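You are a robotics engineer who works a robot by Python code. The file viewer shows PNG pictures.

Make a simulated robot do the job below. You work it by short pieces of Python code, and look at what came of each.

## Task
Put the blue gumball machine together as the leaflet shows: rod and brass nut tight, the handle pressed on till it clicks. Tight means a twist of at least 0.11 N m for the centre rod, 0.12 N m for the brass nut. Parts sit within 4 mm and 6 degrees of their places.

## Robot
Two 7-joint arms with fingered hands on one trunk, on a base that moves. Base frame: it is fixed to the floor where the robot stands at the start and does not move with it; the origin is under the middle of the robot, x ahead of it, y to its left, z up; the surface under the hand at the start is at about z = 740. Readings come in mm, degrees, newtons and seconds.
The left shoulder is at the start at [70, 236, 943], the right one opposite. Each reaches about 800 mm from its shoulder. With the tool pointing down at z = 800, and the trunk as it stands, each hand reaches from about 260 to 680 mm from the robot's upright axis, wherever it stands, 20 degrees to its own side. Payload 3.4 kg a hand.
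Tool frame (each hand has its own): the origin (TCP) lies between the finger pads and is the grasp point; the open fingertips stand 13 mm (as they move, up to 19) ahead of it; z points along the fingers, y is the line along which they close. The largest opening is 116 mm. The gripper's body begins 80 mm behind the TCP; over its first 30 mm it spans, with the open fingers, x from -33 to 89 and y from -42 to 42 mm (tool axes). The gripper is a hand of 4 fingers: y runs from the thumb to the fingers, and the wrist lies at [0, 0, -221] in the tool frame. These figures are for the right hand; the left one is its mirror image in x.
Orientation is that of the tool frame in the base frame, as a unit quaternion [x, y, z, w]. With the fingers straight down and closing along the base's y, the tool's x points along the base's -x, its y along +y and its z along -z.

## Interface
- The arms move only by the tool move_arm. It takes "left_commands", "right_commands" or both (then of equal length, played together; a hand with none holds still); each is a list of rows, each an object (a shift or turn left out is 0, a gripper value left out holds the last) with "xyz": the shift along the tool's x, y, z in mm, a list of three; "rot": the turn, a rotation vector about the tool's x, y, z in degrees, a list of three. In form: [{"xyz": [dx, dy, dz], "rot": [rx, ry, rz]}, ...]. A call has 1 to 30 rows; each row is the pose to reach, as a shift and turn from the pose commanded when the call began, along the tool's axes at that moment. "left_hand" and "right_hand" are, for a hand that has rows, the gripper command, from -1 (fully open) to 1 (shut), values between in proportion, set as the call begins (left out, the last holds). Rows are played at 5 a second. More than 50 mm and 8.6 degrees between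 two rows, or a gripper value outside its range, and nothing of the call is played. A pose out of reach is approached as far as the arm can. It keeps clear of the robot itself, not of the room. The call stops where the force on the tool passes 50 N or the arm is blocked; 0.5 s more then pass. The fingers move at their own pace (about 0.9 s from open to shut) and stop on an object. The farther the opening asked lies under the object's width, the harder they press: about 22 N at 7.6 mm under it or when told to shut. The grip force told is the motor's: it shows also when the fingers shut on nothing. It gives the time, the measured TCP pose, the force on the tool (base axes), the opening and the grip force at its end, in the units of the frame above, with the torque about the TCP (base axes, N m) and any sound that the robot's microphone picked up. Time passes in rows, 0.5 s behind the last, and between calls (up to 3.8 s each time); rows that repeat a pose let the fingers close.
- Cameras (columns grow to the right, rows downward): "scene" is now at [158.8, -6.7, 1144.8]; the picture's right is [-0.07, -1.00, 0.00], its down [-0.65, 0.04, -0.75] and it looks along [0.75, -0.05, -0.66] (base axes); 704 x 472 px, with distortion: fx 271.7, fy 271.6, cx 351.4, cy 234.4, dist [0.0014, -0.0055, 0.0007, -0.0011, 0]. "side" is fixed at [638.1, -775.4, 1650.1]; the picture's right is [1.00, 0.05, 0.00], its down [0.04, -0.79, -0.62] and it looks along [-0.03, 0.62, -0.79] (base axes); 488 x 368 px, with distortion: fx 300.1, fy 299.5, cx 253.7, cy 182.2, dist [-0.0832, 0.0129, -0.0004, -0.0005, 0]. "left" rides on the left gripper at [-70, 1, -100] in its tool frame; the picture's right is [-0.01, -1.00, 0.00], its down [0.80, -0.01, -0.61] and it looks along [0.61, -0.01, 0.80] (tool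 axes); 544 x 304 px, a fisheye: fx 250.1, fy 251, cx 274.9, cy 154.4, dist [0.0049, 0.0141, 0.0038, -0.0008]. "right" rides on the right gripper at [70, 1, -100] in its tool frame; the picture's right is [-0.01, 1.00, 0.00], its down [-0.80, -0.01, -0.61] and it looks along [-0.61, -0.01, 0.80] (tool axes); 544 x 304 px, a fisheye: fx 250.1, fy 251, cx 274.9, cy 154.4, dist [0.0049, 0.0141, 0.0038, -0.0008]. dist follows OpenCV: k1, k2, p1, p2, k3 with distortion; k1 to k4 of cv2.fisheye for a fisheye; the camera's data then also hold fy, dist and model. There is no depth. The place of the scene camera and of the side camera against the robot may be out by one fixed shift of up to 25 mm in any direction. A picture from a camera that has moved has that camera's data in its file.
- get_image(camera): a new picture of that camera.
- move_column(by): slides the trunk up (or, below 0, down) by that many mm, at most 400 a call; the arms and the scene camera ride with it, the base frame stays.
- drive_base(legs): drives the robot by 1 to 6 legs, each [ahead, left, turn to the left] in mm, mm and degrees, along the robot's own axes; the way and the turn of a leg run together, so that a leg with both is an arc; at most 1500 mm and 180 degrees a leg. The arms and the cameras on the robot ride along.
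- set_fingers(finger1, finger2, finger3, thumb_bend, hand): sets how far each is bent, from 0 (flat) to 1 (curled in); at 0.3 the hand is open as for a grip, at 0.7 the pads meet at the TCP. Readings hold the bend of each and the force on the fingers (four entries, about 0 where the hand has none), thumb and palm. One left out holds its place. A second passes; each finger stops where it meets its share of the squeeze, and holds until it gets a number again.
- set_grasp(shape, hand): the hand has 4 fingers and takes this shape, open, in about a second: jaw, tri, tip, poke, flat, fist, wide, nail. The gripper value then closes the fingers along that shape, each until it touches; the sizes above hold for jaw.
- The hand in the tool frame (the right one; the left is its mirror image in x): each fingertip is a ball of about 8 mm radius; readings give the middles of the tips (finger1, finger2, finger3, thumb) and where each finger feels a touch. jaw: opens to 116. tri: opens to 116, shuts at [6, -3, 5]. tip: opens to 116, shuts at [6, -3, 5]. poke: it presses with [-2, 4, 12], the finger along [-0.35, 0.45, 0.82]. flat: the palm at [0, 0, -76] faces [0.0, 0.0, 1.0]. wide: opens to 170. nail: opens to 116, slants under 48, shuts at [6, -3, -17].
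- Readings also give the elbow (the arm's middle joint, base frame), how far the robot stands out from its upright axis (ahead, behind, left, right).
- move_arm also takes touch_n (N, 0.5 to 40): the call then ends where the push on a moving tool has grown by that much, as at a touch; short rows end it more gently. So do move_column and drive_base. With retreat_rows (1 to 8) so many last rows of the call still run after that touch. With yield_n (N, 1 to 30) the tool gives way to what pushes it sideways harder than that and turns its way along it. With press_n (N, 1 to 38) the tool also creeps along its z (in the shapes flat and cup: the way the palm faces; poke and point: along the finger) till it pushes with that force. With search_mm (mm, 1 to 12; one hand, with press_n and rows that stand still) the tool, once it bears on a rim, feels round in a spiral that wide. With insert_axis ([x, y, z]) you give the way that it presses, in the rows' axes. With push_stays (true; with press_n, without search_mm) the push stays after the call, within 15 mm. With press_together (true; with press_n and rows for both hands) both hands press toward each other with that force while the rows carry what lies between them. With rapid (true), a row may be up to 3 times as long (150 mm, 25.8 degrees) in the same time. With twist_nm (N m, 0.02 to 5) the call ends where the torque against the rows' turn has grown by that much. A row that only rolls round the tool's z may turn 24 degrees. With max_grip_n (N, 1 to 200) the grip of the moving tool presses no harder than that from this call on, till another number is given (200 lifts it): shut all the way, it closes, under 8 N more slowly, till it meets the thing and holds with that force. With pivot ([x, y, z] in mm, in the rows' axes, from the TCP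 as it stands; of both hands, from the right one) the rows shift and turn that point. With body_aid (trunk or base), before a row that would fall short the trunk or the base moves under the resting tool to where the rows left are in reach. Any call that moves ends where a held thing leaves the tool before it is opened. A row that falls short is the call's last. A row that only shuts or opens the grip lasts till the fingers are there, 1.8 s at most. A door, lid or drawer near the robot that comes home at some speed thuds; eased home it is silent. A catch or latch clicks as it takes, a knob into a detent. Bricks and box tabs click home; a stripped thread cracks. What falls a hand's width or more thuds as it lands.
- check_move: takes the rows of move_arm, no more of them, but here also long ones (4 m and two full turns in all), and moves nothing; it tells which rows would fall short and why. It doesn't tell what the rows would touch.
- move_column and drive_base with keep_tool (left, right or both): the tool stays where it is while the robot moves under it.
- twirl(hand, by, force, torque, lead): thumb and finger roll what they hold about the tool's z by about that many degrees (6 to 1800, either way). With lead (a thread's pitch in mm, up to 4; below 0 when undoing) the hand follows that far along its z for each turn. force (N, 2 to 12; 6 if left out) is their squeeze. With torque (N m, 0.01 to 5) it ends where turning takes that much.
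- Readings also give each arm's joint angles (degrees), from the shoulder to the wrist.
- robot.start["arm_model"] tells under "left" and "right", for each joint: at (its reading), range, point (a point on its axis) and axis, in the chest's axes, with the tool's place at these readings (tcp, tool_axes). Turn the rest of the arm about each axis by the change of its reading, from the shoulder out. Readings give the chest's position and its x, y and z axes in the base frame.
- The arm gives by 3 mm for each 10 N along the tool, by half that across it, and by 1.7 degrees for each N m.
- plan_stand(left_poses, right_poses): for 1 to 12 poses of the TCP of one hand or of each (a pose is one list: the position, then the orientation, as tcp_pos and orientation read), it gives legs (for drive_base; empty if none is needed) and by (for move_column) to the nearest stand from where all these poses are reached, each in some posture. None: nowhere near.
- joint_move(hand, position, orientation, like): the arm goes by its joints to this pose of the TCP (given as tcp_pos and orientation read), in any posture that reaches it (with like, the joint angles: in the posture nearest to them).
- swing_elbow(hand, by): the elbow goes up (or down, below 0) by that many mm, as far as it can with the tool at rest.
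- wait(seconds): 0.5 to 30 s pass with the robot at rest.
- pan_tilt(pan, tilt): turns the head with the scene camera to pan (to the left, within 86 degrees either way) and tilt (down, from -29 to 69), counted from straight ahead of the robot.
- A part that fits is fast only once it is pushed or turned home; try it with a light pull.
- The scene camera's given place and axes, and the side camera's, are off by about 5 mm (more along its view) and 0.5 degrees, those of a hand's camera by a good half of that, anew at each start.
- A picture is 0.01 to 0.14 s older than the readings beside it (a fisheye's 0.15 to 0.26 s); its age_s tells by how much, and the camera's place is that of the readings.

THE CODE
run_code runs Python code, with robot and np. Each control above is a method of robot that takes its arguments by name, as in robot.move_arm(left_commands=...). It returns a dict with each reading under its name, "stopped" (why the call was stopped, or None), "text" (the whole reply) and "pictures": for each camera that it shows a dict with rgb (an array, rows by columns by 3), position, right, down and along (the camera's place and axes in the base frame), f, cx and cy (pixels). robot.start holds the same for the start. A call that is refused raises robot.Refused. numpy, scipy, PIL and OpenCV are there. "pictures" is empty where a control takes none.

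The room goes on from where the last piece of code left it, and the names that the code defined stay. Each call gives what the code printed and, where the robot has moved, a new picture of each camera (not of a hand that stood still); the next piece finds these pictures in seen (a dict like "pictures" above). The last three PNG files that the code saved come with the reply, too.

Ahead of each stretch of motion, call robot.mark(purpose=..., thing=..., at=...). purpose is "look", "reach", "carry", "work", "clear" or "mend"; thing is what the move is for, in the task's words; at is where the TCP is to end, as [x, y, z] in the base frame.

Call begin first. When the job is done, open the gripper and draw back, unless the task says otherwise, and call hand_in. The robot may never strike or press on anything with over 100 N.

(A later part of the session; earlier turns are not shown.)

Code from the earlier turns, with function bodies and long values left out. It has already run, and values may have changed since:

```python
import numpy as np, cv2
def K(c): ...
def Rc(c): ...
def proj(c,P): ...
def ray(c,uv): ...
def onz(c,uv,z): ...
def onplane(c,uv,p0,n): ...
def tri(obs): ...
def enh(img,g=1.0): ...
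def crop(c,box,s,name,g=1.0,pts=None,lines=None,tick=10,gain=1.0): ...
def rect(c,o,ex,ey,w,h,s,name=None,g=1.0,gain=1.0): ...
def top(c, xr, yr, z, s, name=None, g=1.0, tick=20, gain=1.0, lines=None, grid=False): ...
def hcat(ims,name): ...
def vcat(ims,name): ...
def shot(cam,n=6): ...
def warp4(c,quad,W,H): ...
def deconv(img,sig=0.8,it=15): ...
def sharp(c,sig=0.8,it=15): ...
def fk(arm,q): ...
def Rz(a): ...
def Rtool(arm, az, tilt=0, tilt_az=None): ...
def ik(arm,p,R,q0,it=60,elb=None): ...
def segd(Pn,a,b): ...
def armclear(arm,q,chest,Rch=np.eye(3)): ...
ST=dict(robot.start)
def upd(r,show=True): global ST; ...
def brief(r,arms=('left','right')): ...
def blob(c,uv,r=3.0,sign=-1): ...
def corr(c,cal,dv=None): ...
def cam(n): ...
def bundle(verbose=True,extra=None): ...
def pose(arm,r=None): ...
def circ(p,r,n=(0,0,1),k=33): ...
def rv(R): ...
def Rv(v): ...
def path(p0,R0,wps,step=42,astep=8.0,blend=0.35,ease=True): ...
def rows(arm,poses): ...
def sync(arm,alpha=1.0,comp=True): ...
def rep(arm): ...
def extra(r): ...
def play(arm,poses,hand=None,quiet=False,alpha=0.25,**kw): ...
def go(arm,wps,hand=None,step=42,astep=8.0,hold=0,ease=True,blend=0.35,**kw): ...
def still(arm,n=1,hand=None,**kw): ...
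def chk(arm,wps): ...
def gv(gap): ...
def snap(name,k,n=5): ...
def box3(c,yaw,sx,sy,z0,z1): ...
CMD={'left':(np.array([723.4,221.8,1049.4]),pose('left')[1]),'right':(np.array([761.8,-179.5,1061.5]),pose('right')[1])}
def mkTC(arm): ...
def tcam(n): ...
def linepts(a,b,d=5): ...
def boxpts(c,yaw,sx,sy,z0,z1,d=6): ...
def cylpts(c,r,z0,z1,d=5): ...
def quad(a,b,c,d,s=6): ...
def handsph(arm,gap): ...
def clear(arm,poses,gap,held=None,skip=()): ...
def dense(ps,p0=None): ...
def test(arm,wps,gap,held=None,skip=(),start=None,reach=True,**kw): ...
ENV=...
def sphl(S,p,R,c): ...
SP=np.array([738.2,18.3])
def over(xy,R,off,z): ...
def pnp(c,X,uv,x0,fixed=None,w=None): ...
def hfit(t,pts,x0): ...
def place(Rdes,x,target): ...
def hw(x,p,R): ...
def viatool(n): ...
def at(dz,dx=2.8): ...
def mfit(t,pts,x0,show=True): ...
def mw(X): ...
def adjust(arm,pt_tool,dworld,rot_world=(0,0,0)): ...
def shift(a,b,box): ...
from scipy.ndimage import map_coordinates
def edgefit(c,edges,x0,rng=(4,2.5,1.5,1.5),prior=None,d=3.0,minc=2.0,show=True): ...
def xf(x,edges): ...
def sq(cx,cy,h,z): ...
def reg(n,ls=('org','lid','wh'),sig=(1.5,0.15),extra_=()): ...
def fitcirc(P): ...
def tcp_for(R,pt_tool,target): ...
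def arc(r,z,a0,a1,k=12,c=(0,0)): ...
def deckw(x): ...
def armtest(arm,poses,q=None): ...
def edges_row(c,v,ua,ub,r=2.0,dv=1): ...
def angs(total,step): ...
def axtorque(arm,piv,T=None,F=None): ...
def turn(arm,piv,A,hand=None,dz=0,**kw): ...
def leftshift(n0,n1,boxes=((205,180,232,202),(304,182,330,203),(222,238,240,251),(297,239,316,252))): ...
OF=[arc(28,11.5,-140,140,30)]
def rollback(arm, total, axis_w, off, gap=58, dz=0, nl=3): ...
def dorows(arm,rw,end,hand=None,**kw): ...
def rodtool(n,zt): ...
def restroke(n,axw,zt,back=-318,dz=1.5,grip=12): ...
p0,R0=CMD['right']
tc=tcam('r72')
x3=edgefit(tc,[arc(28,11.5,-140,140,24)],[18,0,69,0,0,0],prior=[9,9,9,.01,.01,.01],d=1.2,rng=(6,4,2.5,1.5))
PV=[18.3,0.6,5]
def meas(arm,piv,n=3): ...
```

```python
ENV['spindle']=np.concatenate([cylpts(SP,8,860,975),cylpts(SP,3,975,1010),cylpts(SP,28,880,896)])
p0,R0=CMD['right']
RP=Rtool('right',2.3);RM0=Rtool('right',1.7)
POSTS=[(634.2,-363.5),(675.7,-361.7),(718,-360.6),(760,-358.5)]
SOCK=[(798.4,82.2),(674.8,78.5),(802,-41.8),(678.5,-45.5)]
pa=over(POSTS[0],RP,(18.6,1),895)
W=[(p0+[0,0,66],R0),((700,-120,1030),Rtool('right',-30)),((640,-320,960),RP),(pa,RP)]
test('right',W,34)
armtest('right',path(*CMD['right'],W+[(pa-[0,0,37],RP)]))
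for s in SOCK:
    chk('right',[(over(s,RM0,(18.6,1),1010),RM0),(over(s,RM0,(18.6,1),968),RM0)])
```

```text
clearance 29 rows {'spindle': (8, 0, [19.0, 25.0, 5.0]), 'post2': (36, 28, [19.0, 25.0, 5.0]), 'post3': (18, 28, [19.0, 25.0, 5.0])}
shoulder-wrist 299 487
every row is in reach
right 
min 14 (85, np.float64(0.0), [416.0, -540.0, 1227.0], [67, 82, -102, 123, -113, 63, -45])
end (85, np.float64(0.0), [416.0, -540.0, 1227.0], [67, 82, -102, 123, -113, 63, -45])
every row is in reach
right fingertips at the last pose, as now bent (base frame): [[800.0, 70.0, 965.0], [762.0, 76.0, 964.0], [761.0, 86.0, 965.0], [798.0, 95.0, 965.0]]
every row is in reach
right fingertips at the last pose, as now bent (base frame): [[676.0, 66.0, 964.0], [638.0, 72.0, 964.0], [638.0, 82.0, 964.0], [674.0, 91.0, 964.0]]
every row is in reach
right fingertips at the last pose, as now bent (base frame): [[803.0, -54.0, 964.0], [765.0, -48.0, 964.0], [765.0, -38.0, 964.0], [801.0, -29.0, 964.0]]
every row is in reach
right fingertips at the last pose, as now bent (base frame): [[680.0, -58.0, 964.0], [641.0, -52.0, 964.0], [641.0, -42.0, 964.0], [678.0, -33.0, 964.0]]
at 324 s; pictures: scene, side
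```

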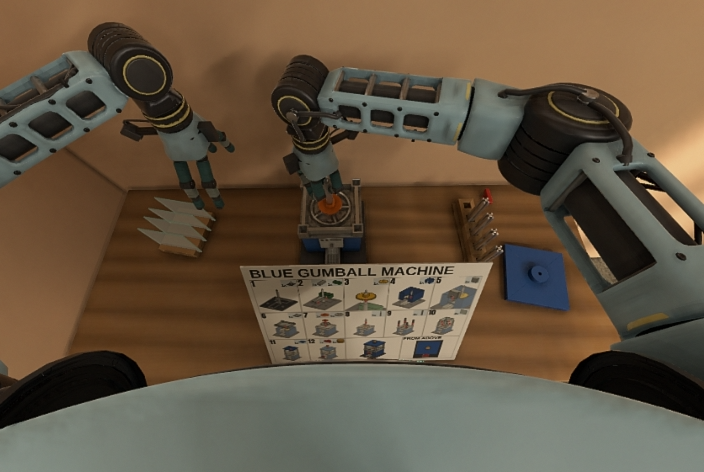

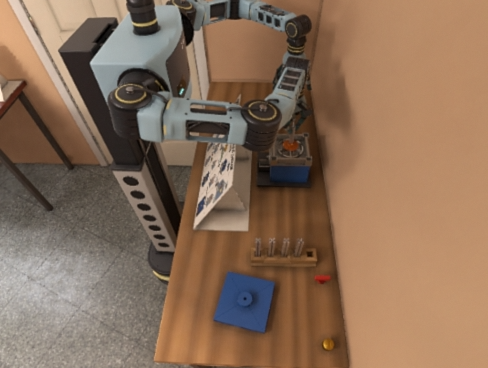

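```python
robot.mark(purpose="clear", thing="centre rod", at=[float(p0[0]),float(p0[1]),1030.0])
still('right',2,hand=gv(40),quiet=True,max_grip_n=10)
go('right',[(p0+[0,0,64],R0)],step=28,ease=False,quiet=True)
robot.mark(purpose="reach", thing="post", at=[float(pa[0]),float(pa[1]),858.0])
r=go('right',W[1:],hand=gv(32),hold=3)
c=snap('r73','right');cl=snap('l50','left');tc=tcam('r73')
def postE(z=0):
    E=[sq(0,0,3,z)]
    for sx in(-1,1):
        for sy in(-1,1): E.append(sq(5*sx,5*sy,2,z))
    return E
PE=postE()
p,R=pose('right');g=R.T@(np.array([*POSTS[0],867])-p);print(g)
xp=edgefit(tc,PE,[*g,0,0,0],prior=[9,9,1,.01,.01,3],d=1,minc=1)
crop(tc,(222,0,322,130),7,'b.png',g=0.7,lines=xf(xp,PE))
```

```text
> left_mean force: [0.08, 0.0, -0.04]
  > right_mean force: [0.01, 0.22, -1.14]
  > right joints allow a turn about the tool's z of: [130.0, -210.0]
  > right joints allow a turn about the tool's z of: [130.0, -210.0]
right t 330.9 tcp [ 615.1 -361.9  890.9] err [-0.5  1.3 -4.1] rot [ 0.2  0.  -0.1] F [-0.6, -0.1, -0.3] T [0.0, 0.01, 0.0] gap 30.8 grip 0.0 ff [0.0, 0.0, 0.1, 0.0, 0.1, 0.1]
    j [67, 86, -96, 128, -110, 68, -46] elbow [397, -544, 1233] chest z 1256.0 tips [[18.5, 24.4, 4.3], [-18.9, 24.0, 4.7], [-18.8, -23.3, 4.9], [19.5, -25.0, 4.4]]
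  > left_mean force: [0.25, 0.17, -0.02]
  > right_mean force: [0.03, -0.06, -0.3]
  > right joints allow a turn about the tool's z of: [210.0, -120.0]
[19.02  2.42 23.89]
fit [19.17  2.17 23.91 -0.    0.    0.23] n 62 / 88 med err 0.51
at 331 s; pictures: scene, right, side, b.png
```

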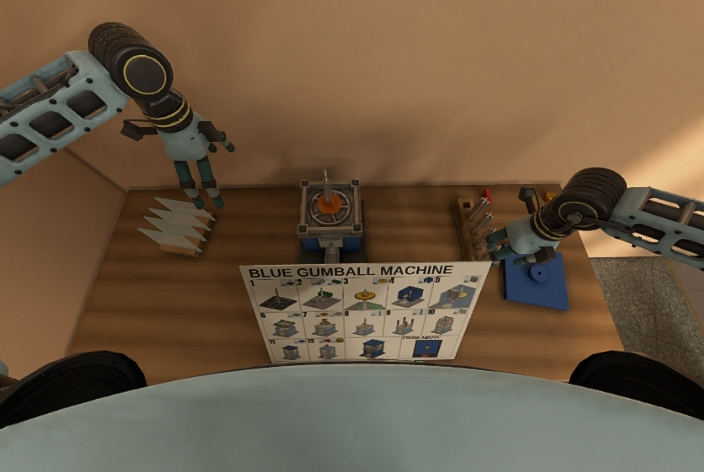

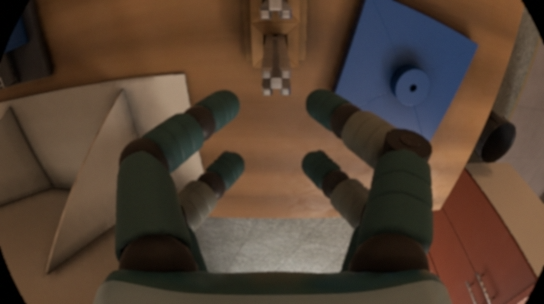

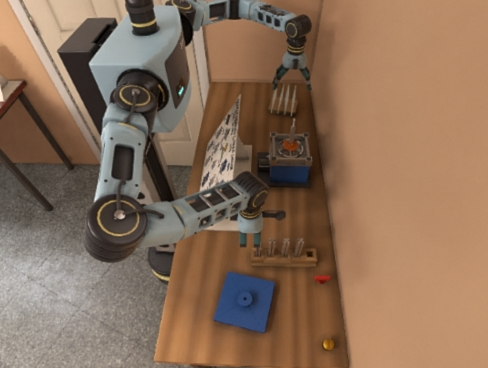

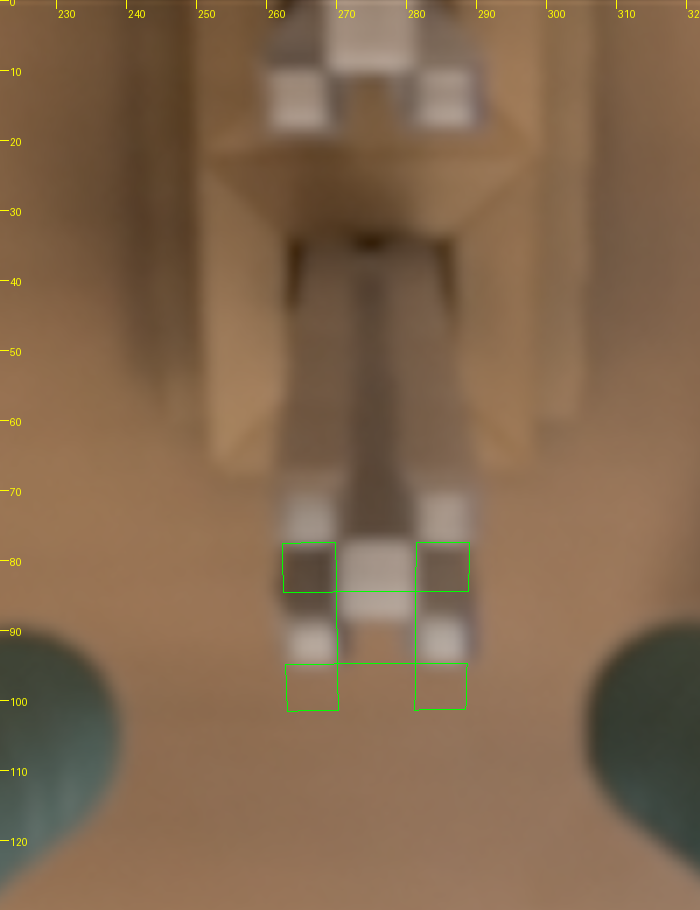

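```python
def findpost(n,zt,guess=(19,1),rng_=10,free=1.5):
    tc=tcam(n);s=4;h=rng_+10
    gx,gy=np.meshgrid(np.arange(-h,h,1/s)+guess[0],np.arange(-h,h,1/s)+guess[1],indexing='ij')
    q=proj(tc,np.c_[gx.ravel(),gy.ravel(),np.full(gx.size,zt)]).reshape(gx.shape+(2,)).astype(np.float32)
    im=cv2.remap(np.float32(tc['rgb'][...,2]),q[...,0],q[...,1],cv2.INTER_CUBIC)
    a=np.arange(-7,7.01,1/s);A,B=np.meshgrid(a,a,indexing='ij');T=np.float32((abs(A)<3)==(abs(B)<3));T=cv2.GaussianBlur(T,(0,0),1.5)
    m=cv2.matchTemplate(im,T,cv2.TM_CCOEFF_NORMED);i,j=np.unravel_index(m.argmax(),m.shape)
    g=[gx[i,j]+7,gy[i,j]+7,zt];print('template',np.round(g,2),'score',m.max().round(2))
    x=edgefit(tc,PE,[*g,0,0,0],prior=[9,9,free,.01,.01,3],d=1,minc=1,rng=(1.5,1.5))
    return x
xp=findpost('r73',24.5)
crop(tc,(222,0,322,130),7,'b.png',g=0.7,lines=xf(xp,PE))
p,R=pose('right');print(p+R@xp[:3])
```

```text
template [22.75  2.25 24.5 ] score 0.87
fit [22.26  2.24 25.83  0.   -0.   -0.15] n 86 / 88 med err 0.27
[ 637.43 -363.19  865.07]
at 331 s; pictures: b.png
```

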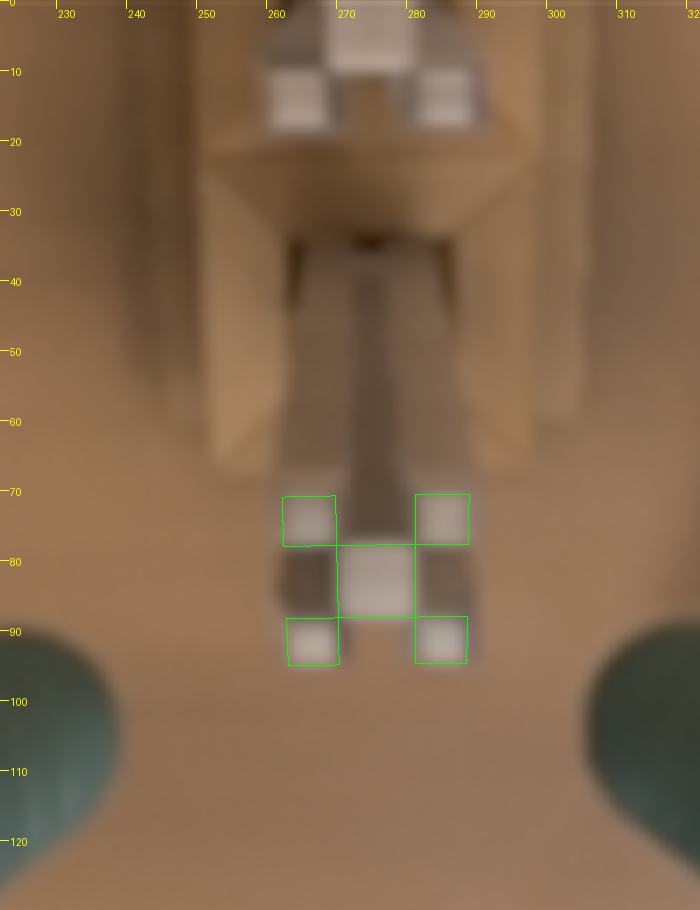

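```python
def pickpost(xp,n1,n2,dest):
    p0,R0=CMD['right']
    pn=p0+R0@(xp[:3]-np.array([18.6,1.0,-9.5]));Rn=R0@Rv([0,0,xp[5]])
    go('right',[(pn+[0,0,20],Rn),(pn,Rn)],step=16,hold=2,quiet=True)
    snap(n1,'right');x=findpost(n1,-9.5)
    d=np.array([x[0]-18.6,x[1]-1.0,0]);assert np.linalg.norm(d)<4,d
    if np.linalg.norm(d)<0.8:d*=0
    p0,R0=CMD['right']
    play('right',[(p0+R0@d*0.8,R0)]*7,hand=1.0,max_grip_n=10)
    ff=ST['right_finger forces']
    if min(ff[0],ff[4])<3: still('right',2);ff=ST['right_finger forces']
    assert min(ff[0],ff[4])>3
    robot.mark(purpose="carry", thing="post", at=[float(v) for v in dest])
    p0,R0=CMD['right']
    r=play('right',[(p0+[0,0,d],R0) for d in (3,9,18,30,44,58)])
    snap(n2,'right');x=findpost(n2,-9.5);return x
xq=pickpost(xp,'r74','r75',over(SOCK[0],RM0,(18.6,1),972))
tc=tcam('r75')
hcat([crop(tcam('r74'),(222,20,322,170),6,None,g=0.7),crop(tc,(222,20,322,170),6,None,g=0.7,lines=xf(xq,PE))],'b.png')
```

```text
> left_mean force: [0.41, -0.13, 0.1]
  > right_mean force: [0.02, 0.07, -0.5]
  > right joints allow a turn about the tool's z of: [210.0, -120.0]
template [18.25  0.5  -9.5 ] score 0.85
fit [17.19  0.5  -7.62 -0.   -0.   -0.24] n 83 / 88 med err 0.3
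right t 334.8 tcp [ 618.8 -363.9  857.4] err [ 1.  -0.1 -0.8] rot [ 0.1  0.  -0.2] F [-0.6, 0.1, -0.4] T [-0.02, -0.01, 0.01] gap 8.4 grip 4.6 ff [17.1, 0.0, 0.0, 0.1, 2.8, 0.0]
    j [64, 82, -98, 123, -113, 64, -46] elbow [412, -542, 1224] chest z 1256.0 tips [[19.1, 11.9, 3.7], [-18.8, 5.3, 2.6], [-18.6, -5.7, 3.8], [18.9, -10.8, 3.8]]
  > left_mean force: [-0.21, 0.05, 0.03]
  > right_mean force: [0.13, 0.06, 0.13]
  > right_touch: [[19.2, 8.7, 1.9], -, -, [19.5, -5.8, 3.6]]
  > right joints allow a turn about the tool's z of: [210.0, -120.0]
right t 335.2 tcp [ 618.9 -363.9  857.5] err [ 0.8 -0.  -0.5] rot [ 0.1  0.  -0.1] F [0.7, -0.1, 0.5] T [0.0, 0.03, -0.02] gap 8.4 grip 4.8 ff [17.1, 0.0, 0.1, 0.1, 2.7, 0.0]
    j [64, 82, -98, 123, -113, 64, -46] elbow [412, -542, 1224] chest z 1256.0 tips [[19.1, 11.9, 3.7], [-18.8, 5.3, 2.6], [-18.6, -5.7, 3.8], [18.9, -10.8, 3.8]]
  > left_mean force: [-0.24, 0.0, 0.02]
  > right_mean force: [0.48, -0.05, 0.17]
  > right_touch: [[19.0, 8.8, 2.7], -, -, [18.8, -5.6, 3.8]]
  > right joints allow a turn about the tool's z of: [210.0, -120.0]
Traceback (most recent call last):
  File "code153", line 17, in <module>
    xq=pickpost(xp,'r74','r75',over(SOCK[0],RM0,(18.6,1),972))
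  File "code153", line 12, in pickpost
    assert min(ff[0],ff[4])>3
           ^^^^^^^^^^^^^^^^^^
AssertionError
at 335 s; pictures: scene, right, side
```

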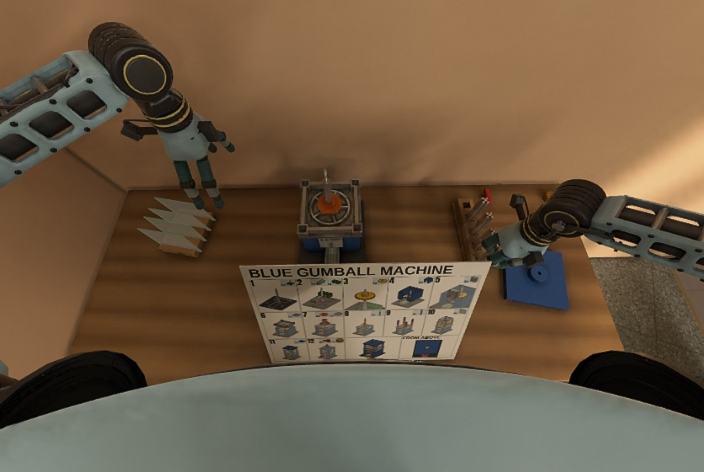

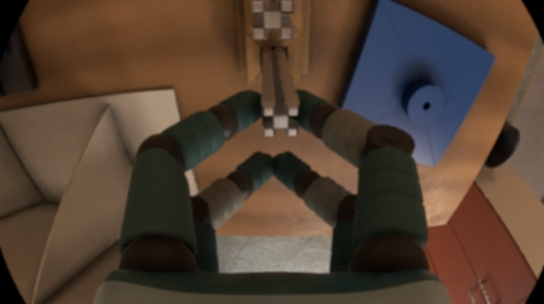

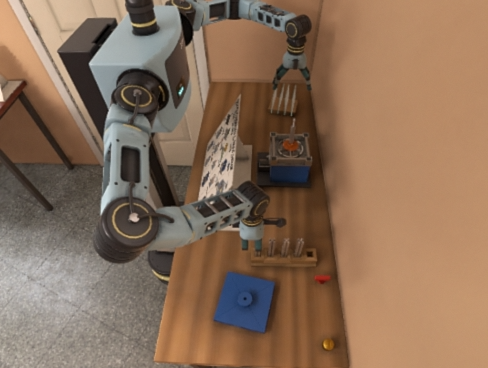

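```python
snap('r75','right');xq=findpost('r75',-9.5)
hcat([crop(tcam('r74'),(222,20,322,170),6,None,g=0.7),crop(tcam('r75'),(222,20,322,170),6,None,g=0.7,lines=xf(xq,PE))],'b.png')
```

```text
template [18.5   3.75 -9.5 ] score 0.88
fit [ 18.81   3.77 -10.     0.     0.    -0.24] n 83 / 88 med err 0.4
at 335 s; pictures: b.png
```

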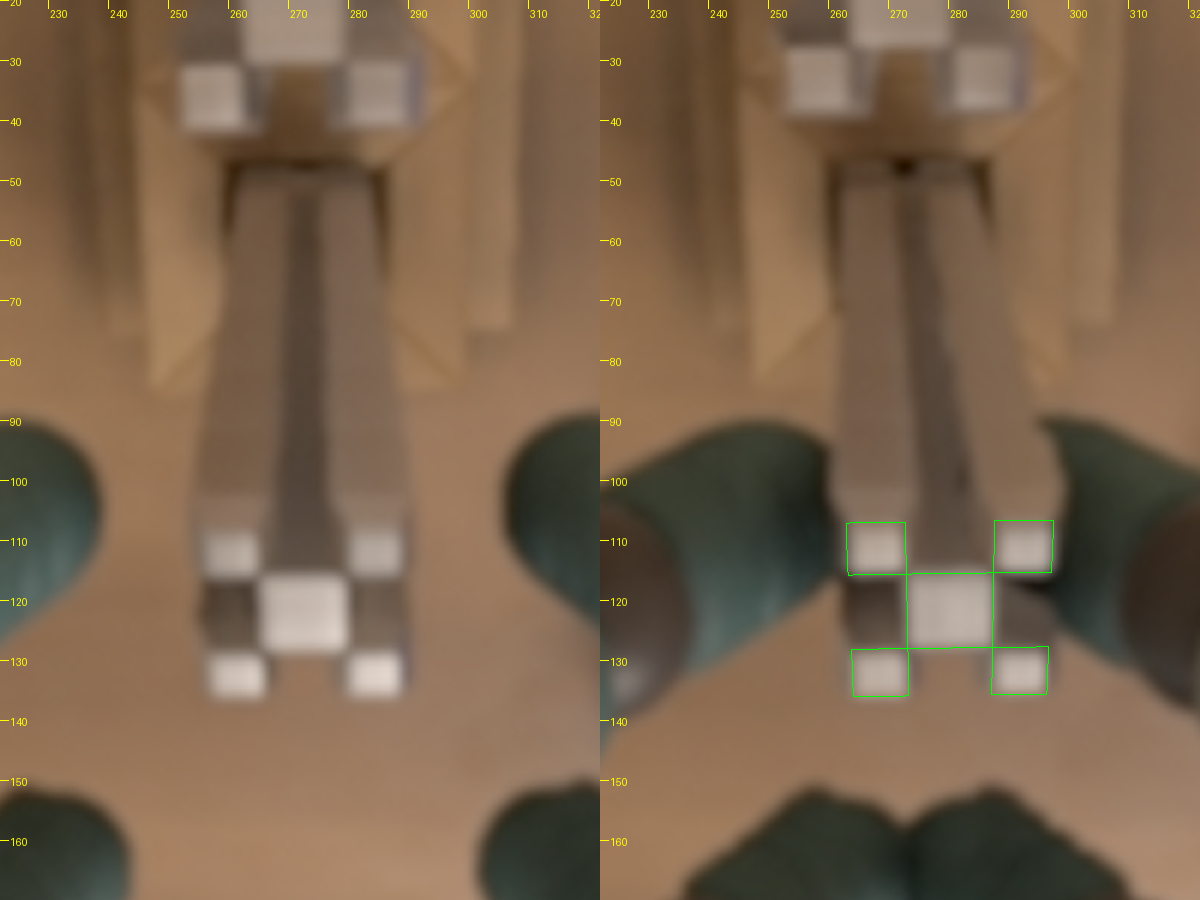

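```python
robot.mark(purpose="carry", thing="post", at=[float(v) for v in over(SOCK[0],RM0,(18.6,1),972)])
p0,R0=CMD['right']
r=play('right',[(p0+[0,0,d],R0) for d in (3,9,18,30,44,58)])
snap('r76','right');xq=findpost('r76',-9.5)
crop(tcam('r76'),(222,20,322,170),6,'b.png',g=0.7,lines=xf(xq,PE))
ENV.pop('post3')
heldp=linepts((18.6,2,-10),(18.6,0,112),5)
pe=over(SOCK[0],RM0,(18.6,1),880.5+112+12)
W=[((650,-330,985),RP),((770,-170,1020),RM0),((787,-20,1018),RM0),(pe,RM0)]
test('right',W,14,held=heldp,step=36)
```

```text
right t 336.9 tcp [ 618.6 -364.3  916.5] err [ 0.3 -0.4  0.6] rot [ 0.2 -0.1 -0.1] F [-1.1, 0.2, -1.4] T [0.02, 0.02, 0.0] gap 8.5 grip 5.4 ff [12.6, 0.0, 0.0, 0.0, 2.8, 0.0]
    j [68, 87, -92, 129, -107, 72, -47] elbow [394, -548, 1238] chest z 1256.0 tips [[19.1, 11.9, 3.7], [-18.8, 5.3, 2.6], [-18.6, -5.7, 3.8], [18.5, -12.2, 4.3]]
  > right_touch: [[18.9, 8.5, 1.2], -, -, [18.6, -5.5, 4.3]]
  > right joints allow a turn about the tool's z of: [220.0, -120.0]
template [20.25  3.25 -9.5 ] score 0.77
fit [ 21.21   3.32 -11.7   -0.    -0.    -0.27] n 71 / 88 med err 0.3
clearance 35 rows {'spindle': (15, 30, [-19.0, 25.0, -5.0]), 'rackbase': (19, 0, 'held'), 'post2': (18, 4, 'held'), 'housing': (13, 34, 'held'), 'wall': 15}
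shoulder-wrist 301 557
every row is in reach
right
at 337 s; pictures: scene, right, side, b.png
```

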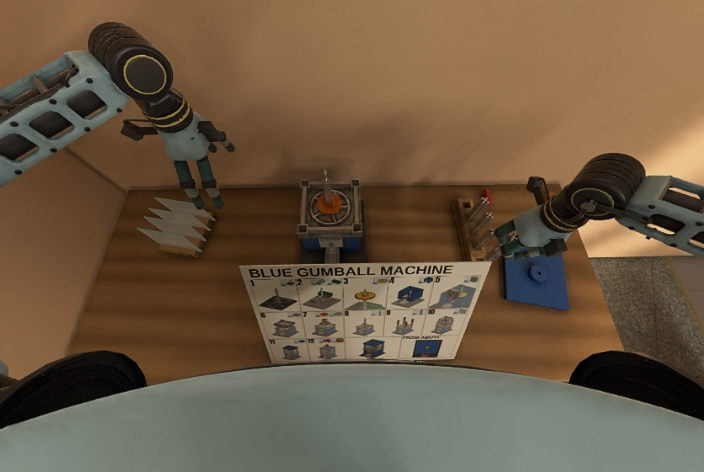

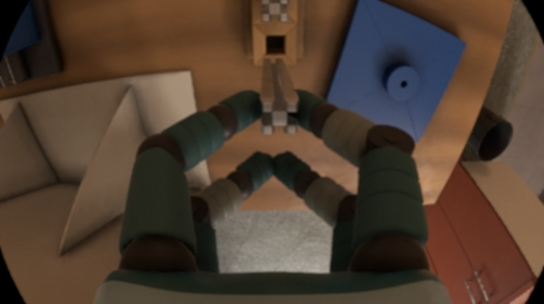

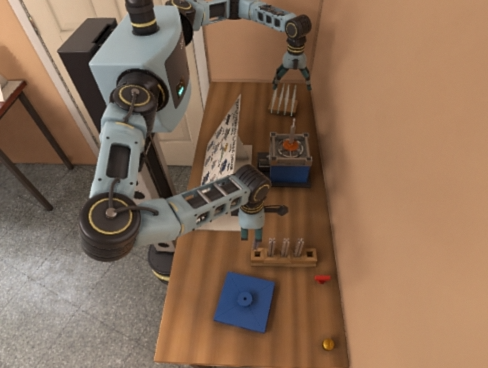

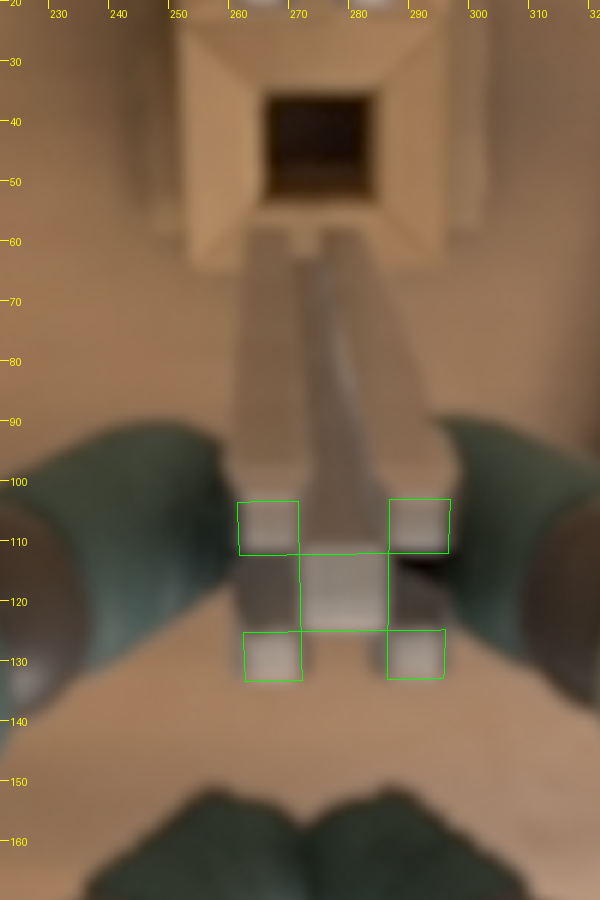

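```python
cd=snap('d4','side');cs=snap('s15','scene');p,R=pose('right')
def postM(L):
    E=postE()
    for sy in(-1,1):
        E+=[[(8,8*sy,4),(8,8*sy,L-4)],[(8,3*sy,4),(8,3*sy,L-4)],[(7,3*sy,L),(7,7*sy,L)]]
    return E
tc=tcam('r76')
for L in (112,122):
    xm=edgefit(tc,postM(L),[20.3,3.3,-9.5,1.2,-7,0],prior=[9,9,2,9,9,3],d=1.5,minc=1,rng=(3,2,1.5,1.5))
Lw=[np.array(e)@R.T+p for e in xf(xm,postM(122))]
u=proj(cd,p+R@[19,0,60])[0];us=proj(cs,p+R@[19,0,60])[0]
hcat([crop(tc,(242,40,312,150),8,None,g=0.7,lines=xf(xm,postM(122))),crop(cd,(int(u[0])-25,int(u[1])-30,int(u[0])+35,int(u[1])+30),12,None,g=0.8),crop(cs,(int(us[0])-35,int(us[1])-35,int(us[0])+35,int(us[1])+30),10,None,g=0.8,lines=Lw[5:])],'b.png')
```

```text
fit [ 20.69   3.18 -10.49   1.38  -7.41   3.13] n 245 / 328 med err 0.28
fit [ 20.51   3.2  -10.2    1.45  -7.18   3.68] n 278 / 356 med err 0.28
at 337 s; pictures: b.png
```

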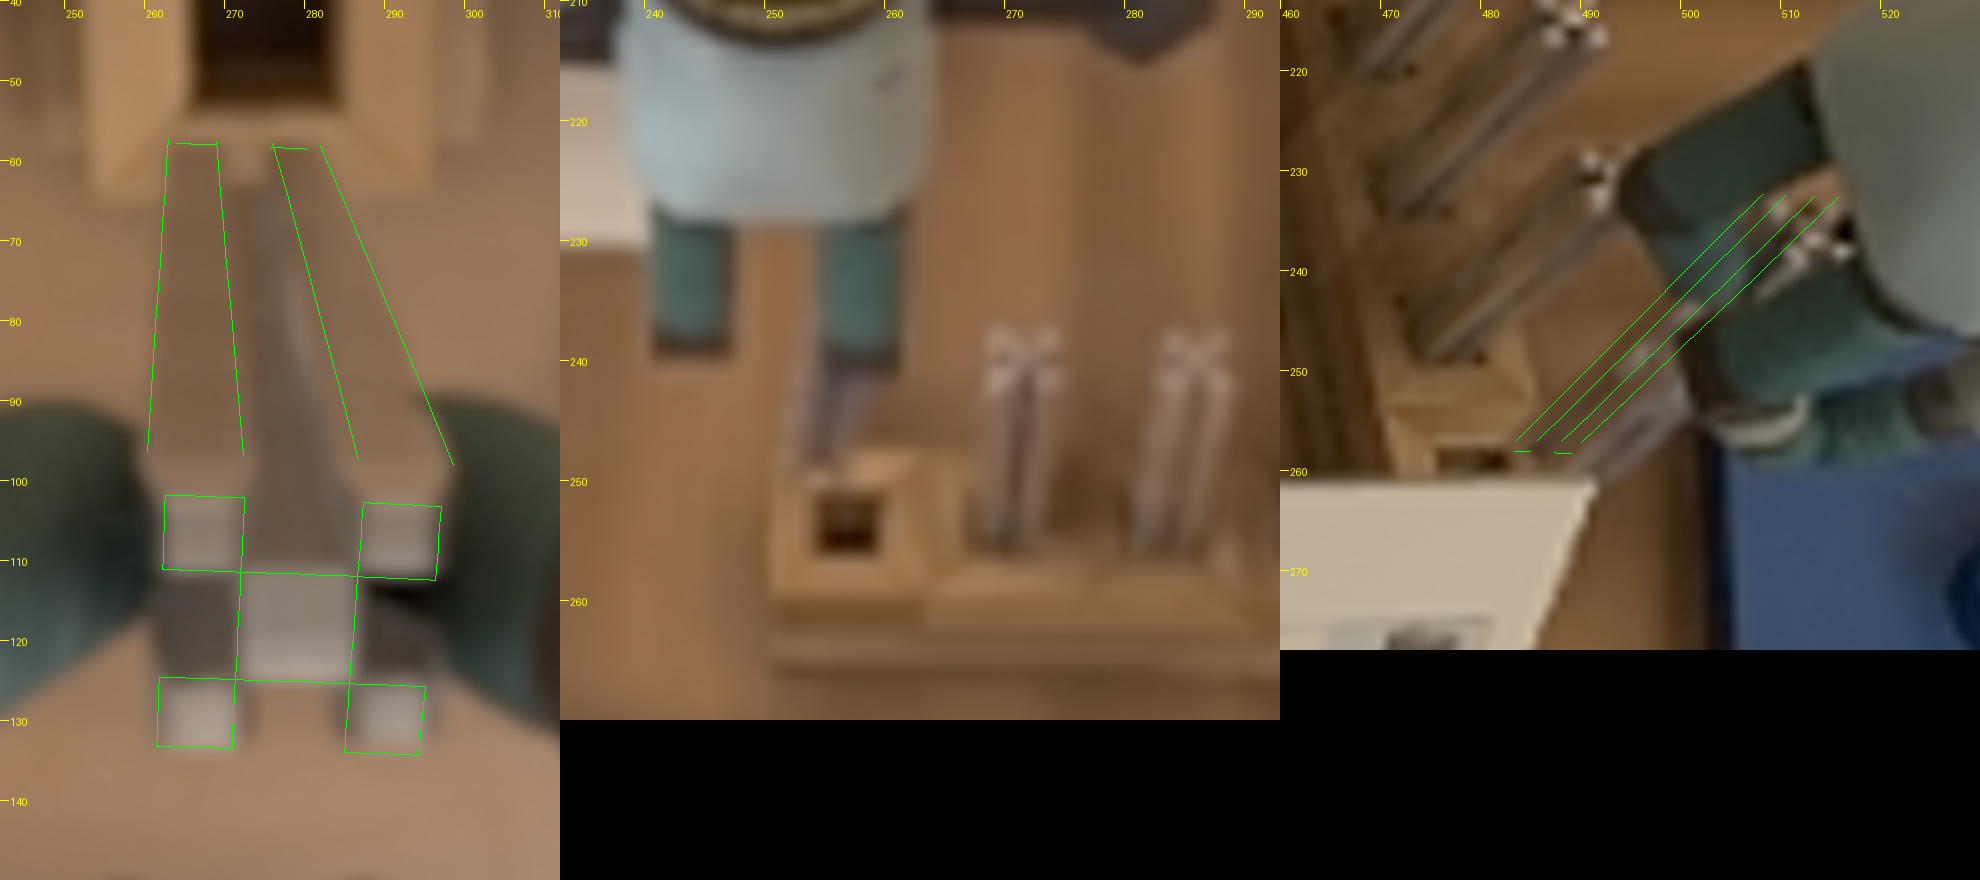

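```python
PL=122
def postpose(xm,sock,zbot):
    x=np.array(xm);x[5]=0
    return place(RM0,x,(sock[0],sock[1],zbot+PL))
pe,Re=postpose(xm,SOCK[0],880.5+14)
heldp=linepts(xm[:3],xm[:3]+Rv(xm[3:6])@[0,0,PL],5)
W=[((640,-335,985),RP),((770,-170,1028),Re),((784,-10,1028),Re),(pe+[0,-12,10],Re),(pe,Re)]
test('right',W,14,held=heldp,step=36);print(pe)
```

```text
clearance 35 rows {'spindle': (15, 29, [-19.0, 15.0, 5.0]), 'rackbase': (20, 0, 'held'), 'post2': (29, 4, 'held'), 'housing': (15, 34, 'held'), 'wall': 31}
shoulder-wrist 296 540
every row is in reach
right 
[ 779.25   84.54 1003.74]
at 337 s; pictures: scene, side
```

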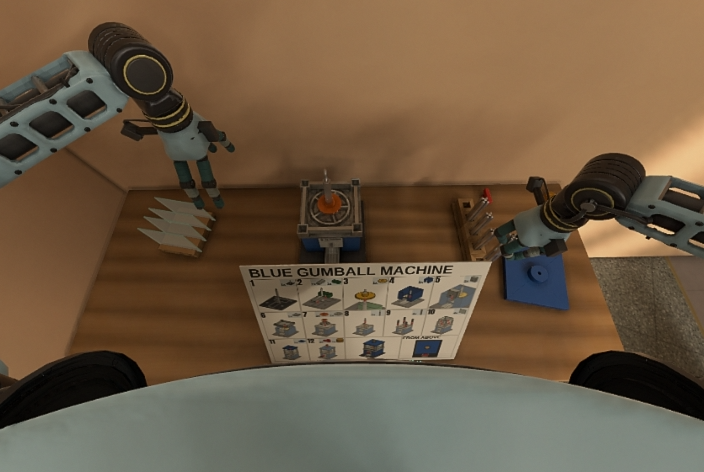

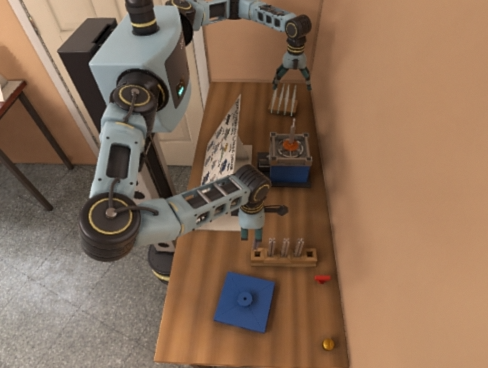

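```python
r=go('right',W,step=36,hold=3)
c=snap('r77','right');cl=snap('l51','left');tc=tcam('r77')
xq=findpost('r77',-9.5)
xm=edgefit(tc,postM(PL),[*xq[:3],xm[3],xm[4],0],prior=[9,9,2,9,9,1],d=1.5,minc=1,rng=(4,3,2,1.5,1.5))
u=proj(cl,[*SOCK[0],900])[0]
hcat([crop(tc,(222,10,322,150),6,None,g=0.7,lines=xf(xm,postM(PL))),crop(cl,(int(u[0])-50,int(u[1])-40,int(u[0])+50,int(u[1])+90),7,None,g=0.8)],'b.png')
```

```text
right t 342.1 tcp [ 778.2   86.5 1003.3] err [-1.   2.  -0.4] rot [-0.2 -0.1  0.5] F [0.8, -0.3, -0.2] T [0.01, 0.0, -0.02] gap 6.6 grip 10.0 ff [18.7, 0.0, 0.0, 0.0, 7.7, 0.0]
    j [86, -13, -90, 56, -102, 87, -22] elbow [613, -184, 1234] chest z 1252.3 tips [[18.4, 10.6, 4.1], [-18.7, 5.8, 3.5], [-19.2, -6.7, 3.1], [19.7, -10.3, 3.1]]
  > left_mean force: [0.11, 0.07, 0.04]
  > right_mean force: [-0.07, 0.22, -0.72]
  > right_touch: [[19.2, 11.0, 3.0], -, -, [17.9, -5.9, 3.1]]
  > right joints allow a turn about the tool's z of: [200.0, -150.0]
template [20.25  4.   -9.5 ] score 0.47
fit [ 21.78   3.83 -12.99  -0.     0.    -0.1 ] n 80 / 88 med err 0.29
fit [ 20.62   3.88 -10.96   2.07  -1.74   1.53] n 219 / 356 med err 0.2
at 342 s; pictures: scene, right, side, b.png
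```

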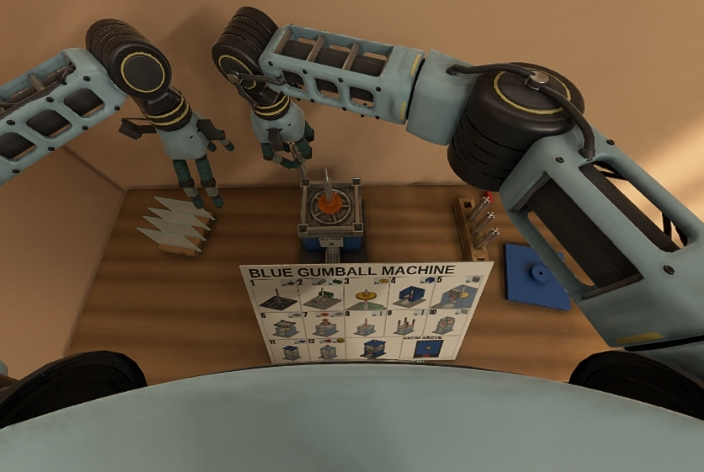

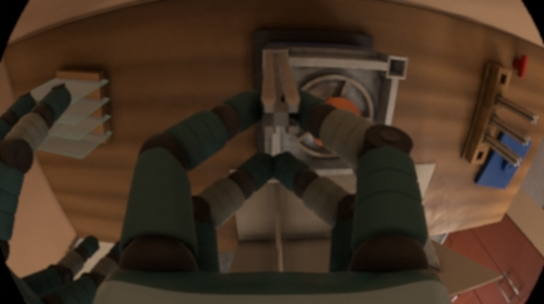

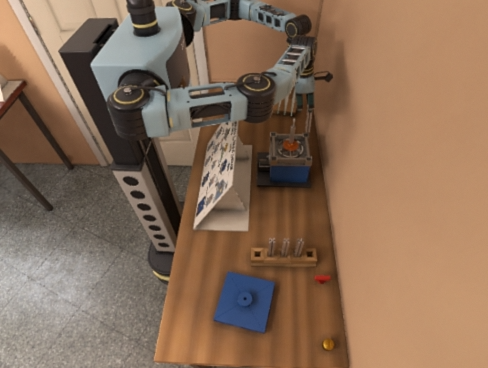

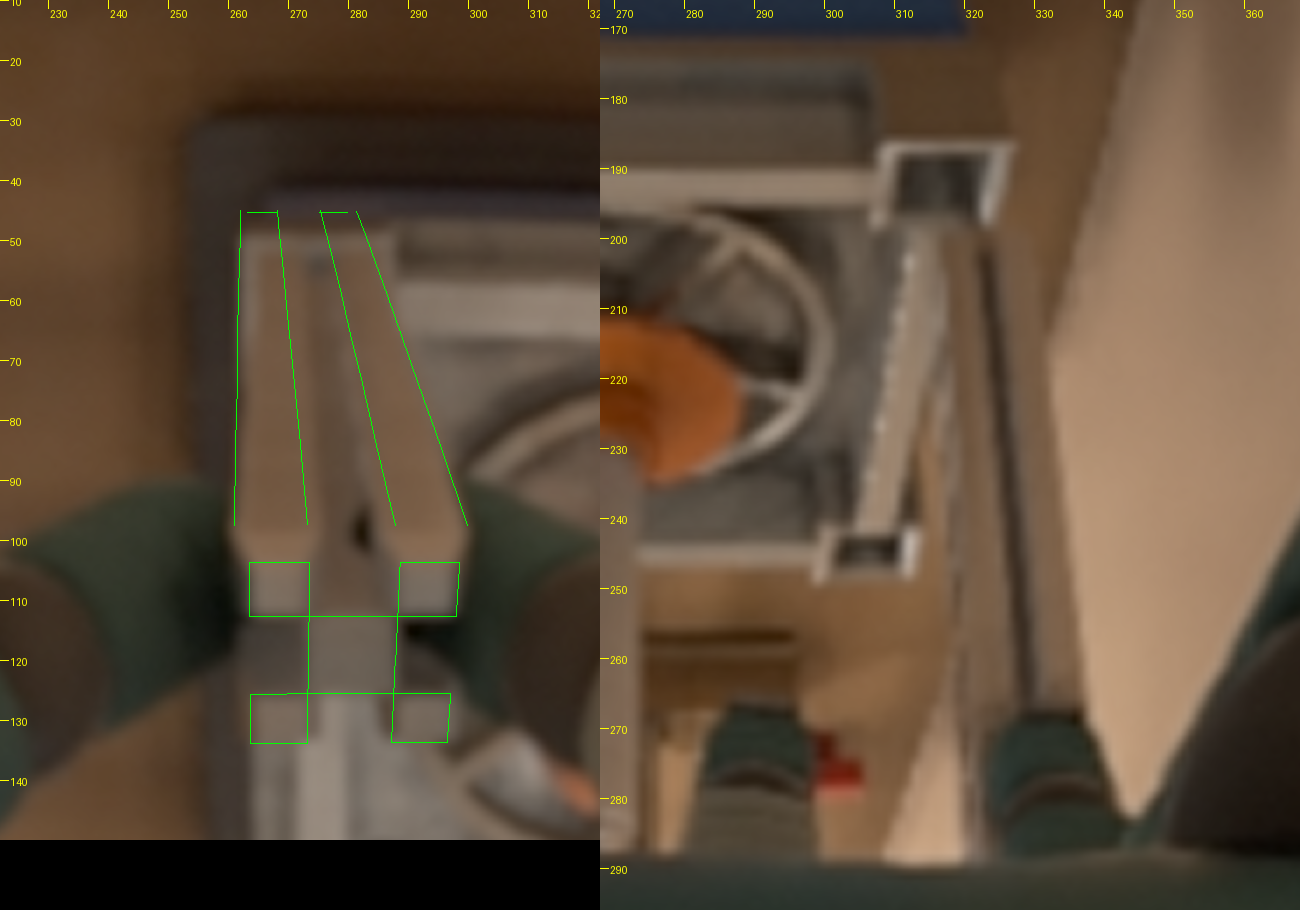

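```python
def groove(c,v,u0,r=3):
    g=np.float32(c['rgb']).mean(2);s=np.arange(u0-r,u0+r+.01,.1)
    pr=np.mean([map_coordinates(g,[np.full_like(s,v+o),s],order=3) for o in(-1,0,1)],0);w=np.clip(pr.min()+0.5*(min(pr[:8].max(),pr[-8:].max())-pr.min())-pr,0,None)
    return (w*s).sum()/w.sum()
def leftdeck(n,sel=None):
    # deck pose in this picture's frame
    c=cam(n);E=[]
    for sx in(-1,1):
        for sy in(-1,1):
            if sel is None or (sx,sy) in sel:E.append(sq(62*sx,62*sy,12,0))
    E+=[[(-48,58,-1),(48,58,-1)],[(-48,66,-1),(48,66,-1)]]
    x=edgefit(c,E,[738.3,18.3,880.5,0,0,1.7],prior=[9,9,.01,.01,.01,.3],d=2)
    return x
xd=leftdeck('l50');print([ (xd[:2]+(Rz(xd[5])@[62*a,62*b,0])[:2]).round(1).tolist() for a,b in((1,1),(-1,1),(1,-1),(-1,-1))])
xd1=leftdeck('l51',sel=((-1,1),(-1,-1),(1,1)))
s0=xd1[:2]+(Rz(xd1[5])@[62,62,0])[:2];print(s0)
for v,u0 in ((204,323),(215,324.3),(230,326),(245,327.5),(262,329)):
    u=groove(cl,v,u0);print(v,round(u,2),onplane(cl,np.array([[u,v]]),[0,s0[1]+6,0],[0,1,0]).round(1))
print(onplane(cl,np.array([[322,199]]),[0,s0[1]+7,0],[0,1,0]).round(1))
crop(cl,(295,178,345,228),16,'b.png',g=0.8,tick=5,lines=xf(xd1,[sq(62,62,12,0)]))
```

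```text
fit [737.6   22.48 880.5   -0.    -0.     1.58] n 227 / 288 med err 0.25
[[797.9, 86.2], [673.9, 82.7], [801.3, -37.8], [677.3, -41.2]]
fit [737.03  21.16 880.5   -0.     0.     1.3 ] n 176 / 240 med err 0.35
[797.6   84.55]
204 323.17 [[802.1  90.6 903.4]]
215 324.43 [[801.3  90.6 920.1]]
230 325.87 [[800.2  90.6 941.1]]
245 327.19 [[799.1  90.6 960.4]]
262 328.64 [[798.   90.6 980.5]]
[[801.4  91.6 896.3]]
at 342 s; pictures: b.png
```

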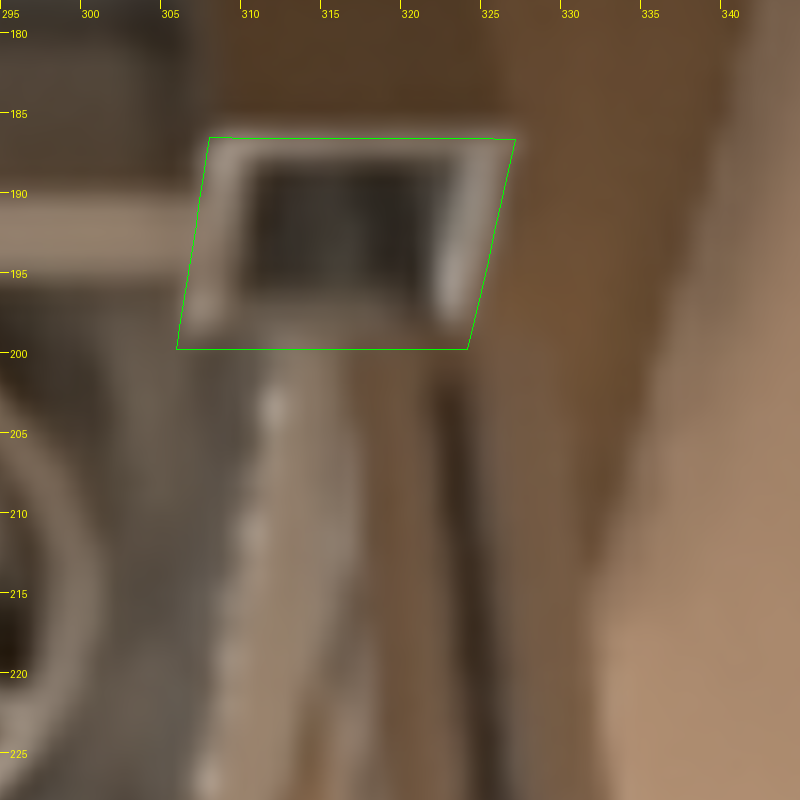

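```python
xm=edgefit(tc,postM(PL),[20.6,3.85,-11,1.0,-4.2,0],prior=[9,9,2,9,1,1],d=1.5,minc=1,rng=(1.5,1.5))
pb_=xm[:3]+Rv(xm[3:6])@[0,0,PL];p,R=pose('right');print(p+R@pb_,R@Rv(xm[3:6])@[0,0,1])
pn,Rn=adjust('right',pb_,(-4.6,0,-11),(0,3,0))
go('right',[(pn,Rn)],step=5,astep=1.5,ease=False,hold=3)
def lookpost(nr,nl,xm,sock,show=True):
    c=snap(nr,'right');cl=snap(nl,'left');tc=tcam(nr)
    u=proj(cl,[*sock,890])[0]
    hcat([crop(tc,(242,25,312,145),8,None,g=0.7),crop(cl,(int(u[0])-25,int(u[1])-20,int(u[0])+30,int(u[1])+70),11,None,g=0.8,tick=5)],'b.png')
    return c,cl,tc
c,cl,tc=lookpost('r78','l52',xm,SOCK[0])
for v,u0 in ((200,318.5),(215,321),(230,323.5),(245,326),(256,328)):
    u=groove(cl,v,u0);print(v,round(u,2),onplane(cl,np.array([[u,v]]),[0,s0[1]+6,0],[0,1,0]).round(1))
```

```text
fit [ 20.81   3.92 -11.28   1.7   -2.75   0.21] n 193 / 356 med err 0.25
[807.2   84.2  895.63] [ 0.08  0.   -1.  ]
right t 343.1 tcp [780.   85.9 993.3] err [-0.1  0.9 -0.7] rot [-0.4 -0.2  0.3] F [-0.4, 1.1, -0.9] T [0.02, 0.04, 0.01] gap 6.6 grip 10.5 ff [18.9, 0.0, 0.0, 0.1, 7.6, 0.1]
    j [85, -15, -90, 50, -100, 88, -26] elbow [607, -173, 1227] chest z 1252.3 tips [[18.4, 10.6, 4.1], [-18.7, 5.8, 3.5], [-19.2, -6.7, 3.1], [19.7, -10.3, 3.1]]
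  > left_mean force: [-0.24, -0.36, -0.26]
  > right_mean force: [-0.18, 0.43, -0.61]
  > right_touch: [[18.4, 11.4, 3.6], -, -, [18.7, -4.7, 2.9]]
  > right joints allow a turn about the tool's z of: [200.0, -140.0]
200 319.34 [[798.2  90.6 897.1]]
215 321.78 [[798.2  90.6 920.2]]
230 324.2 [[798.3  90.6 941.1]]
245 326.39 [[798.2  90.6 960.4]]
256 327.58 [[797.8  90.6 973.6]]
at 343 s; pictures: scene, right, side, b.png
```

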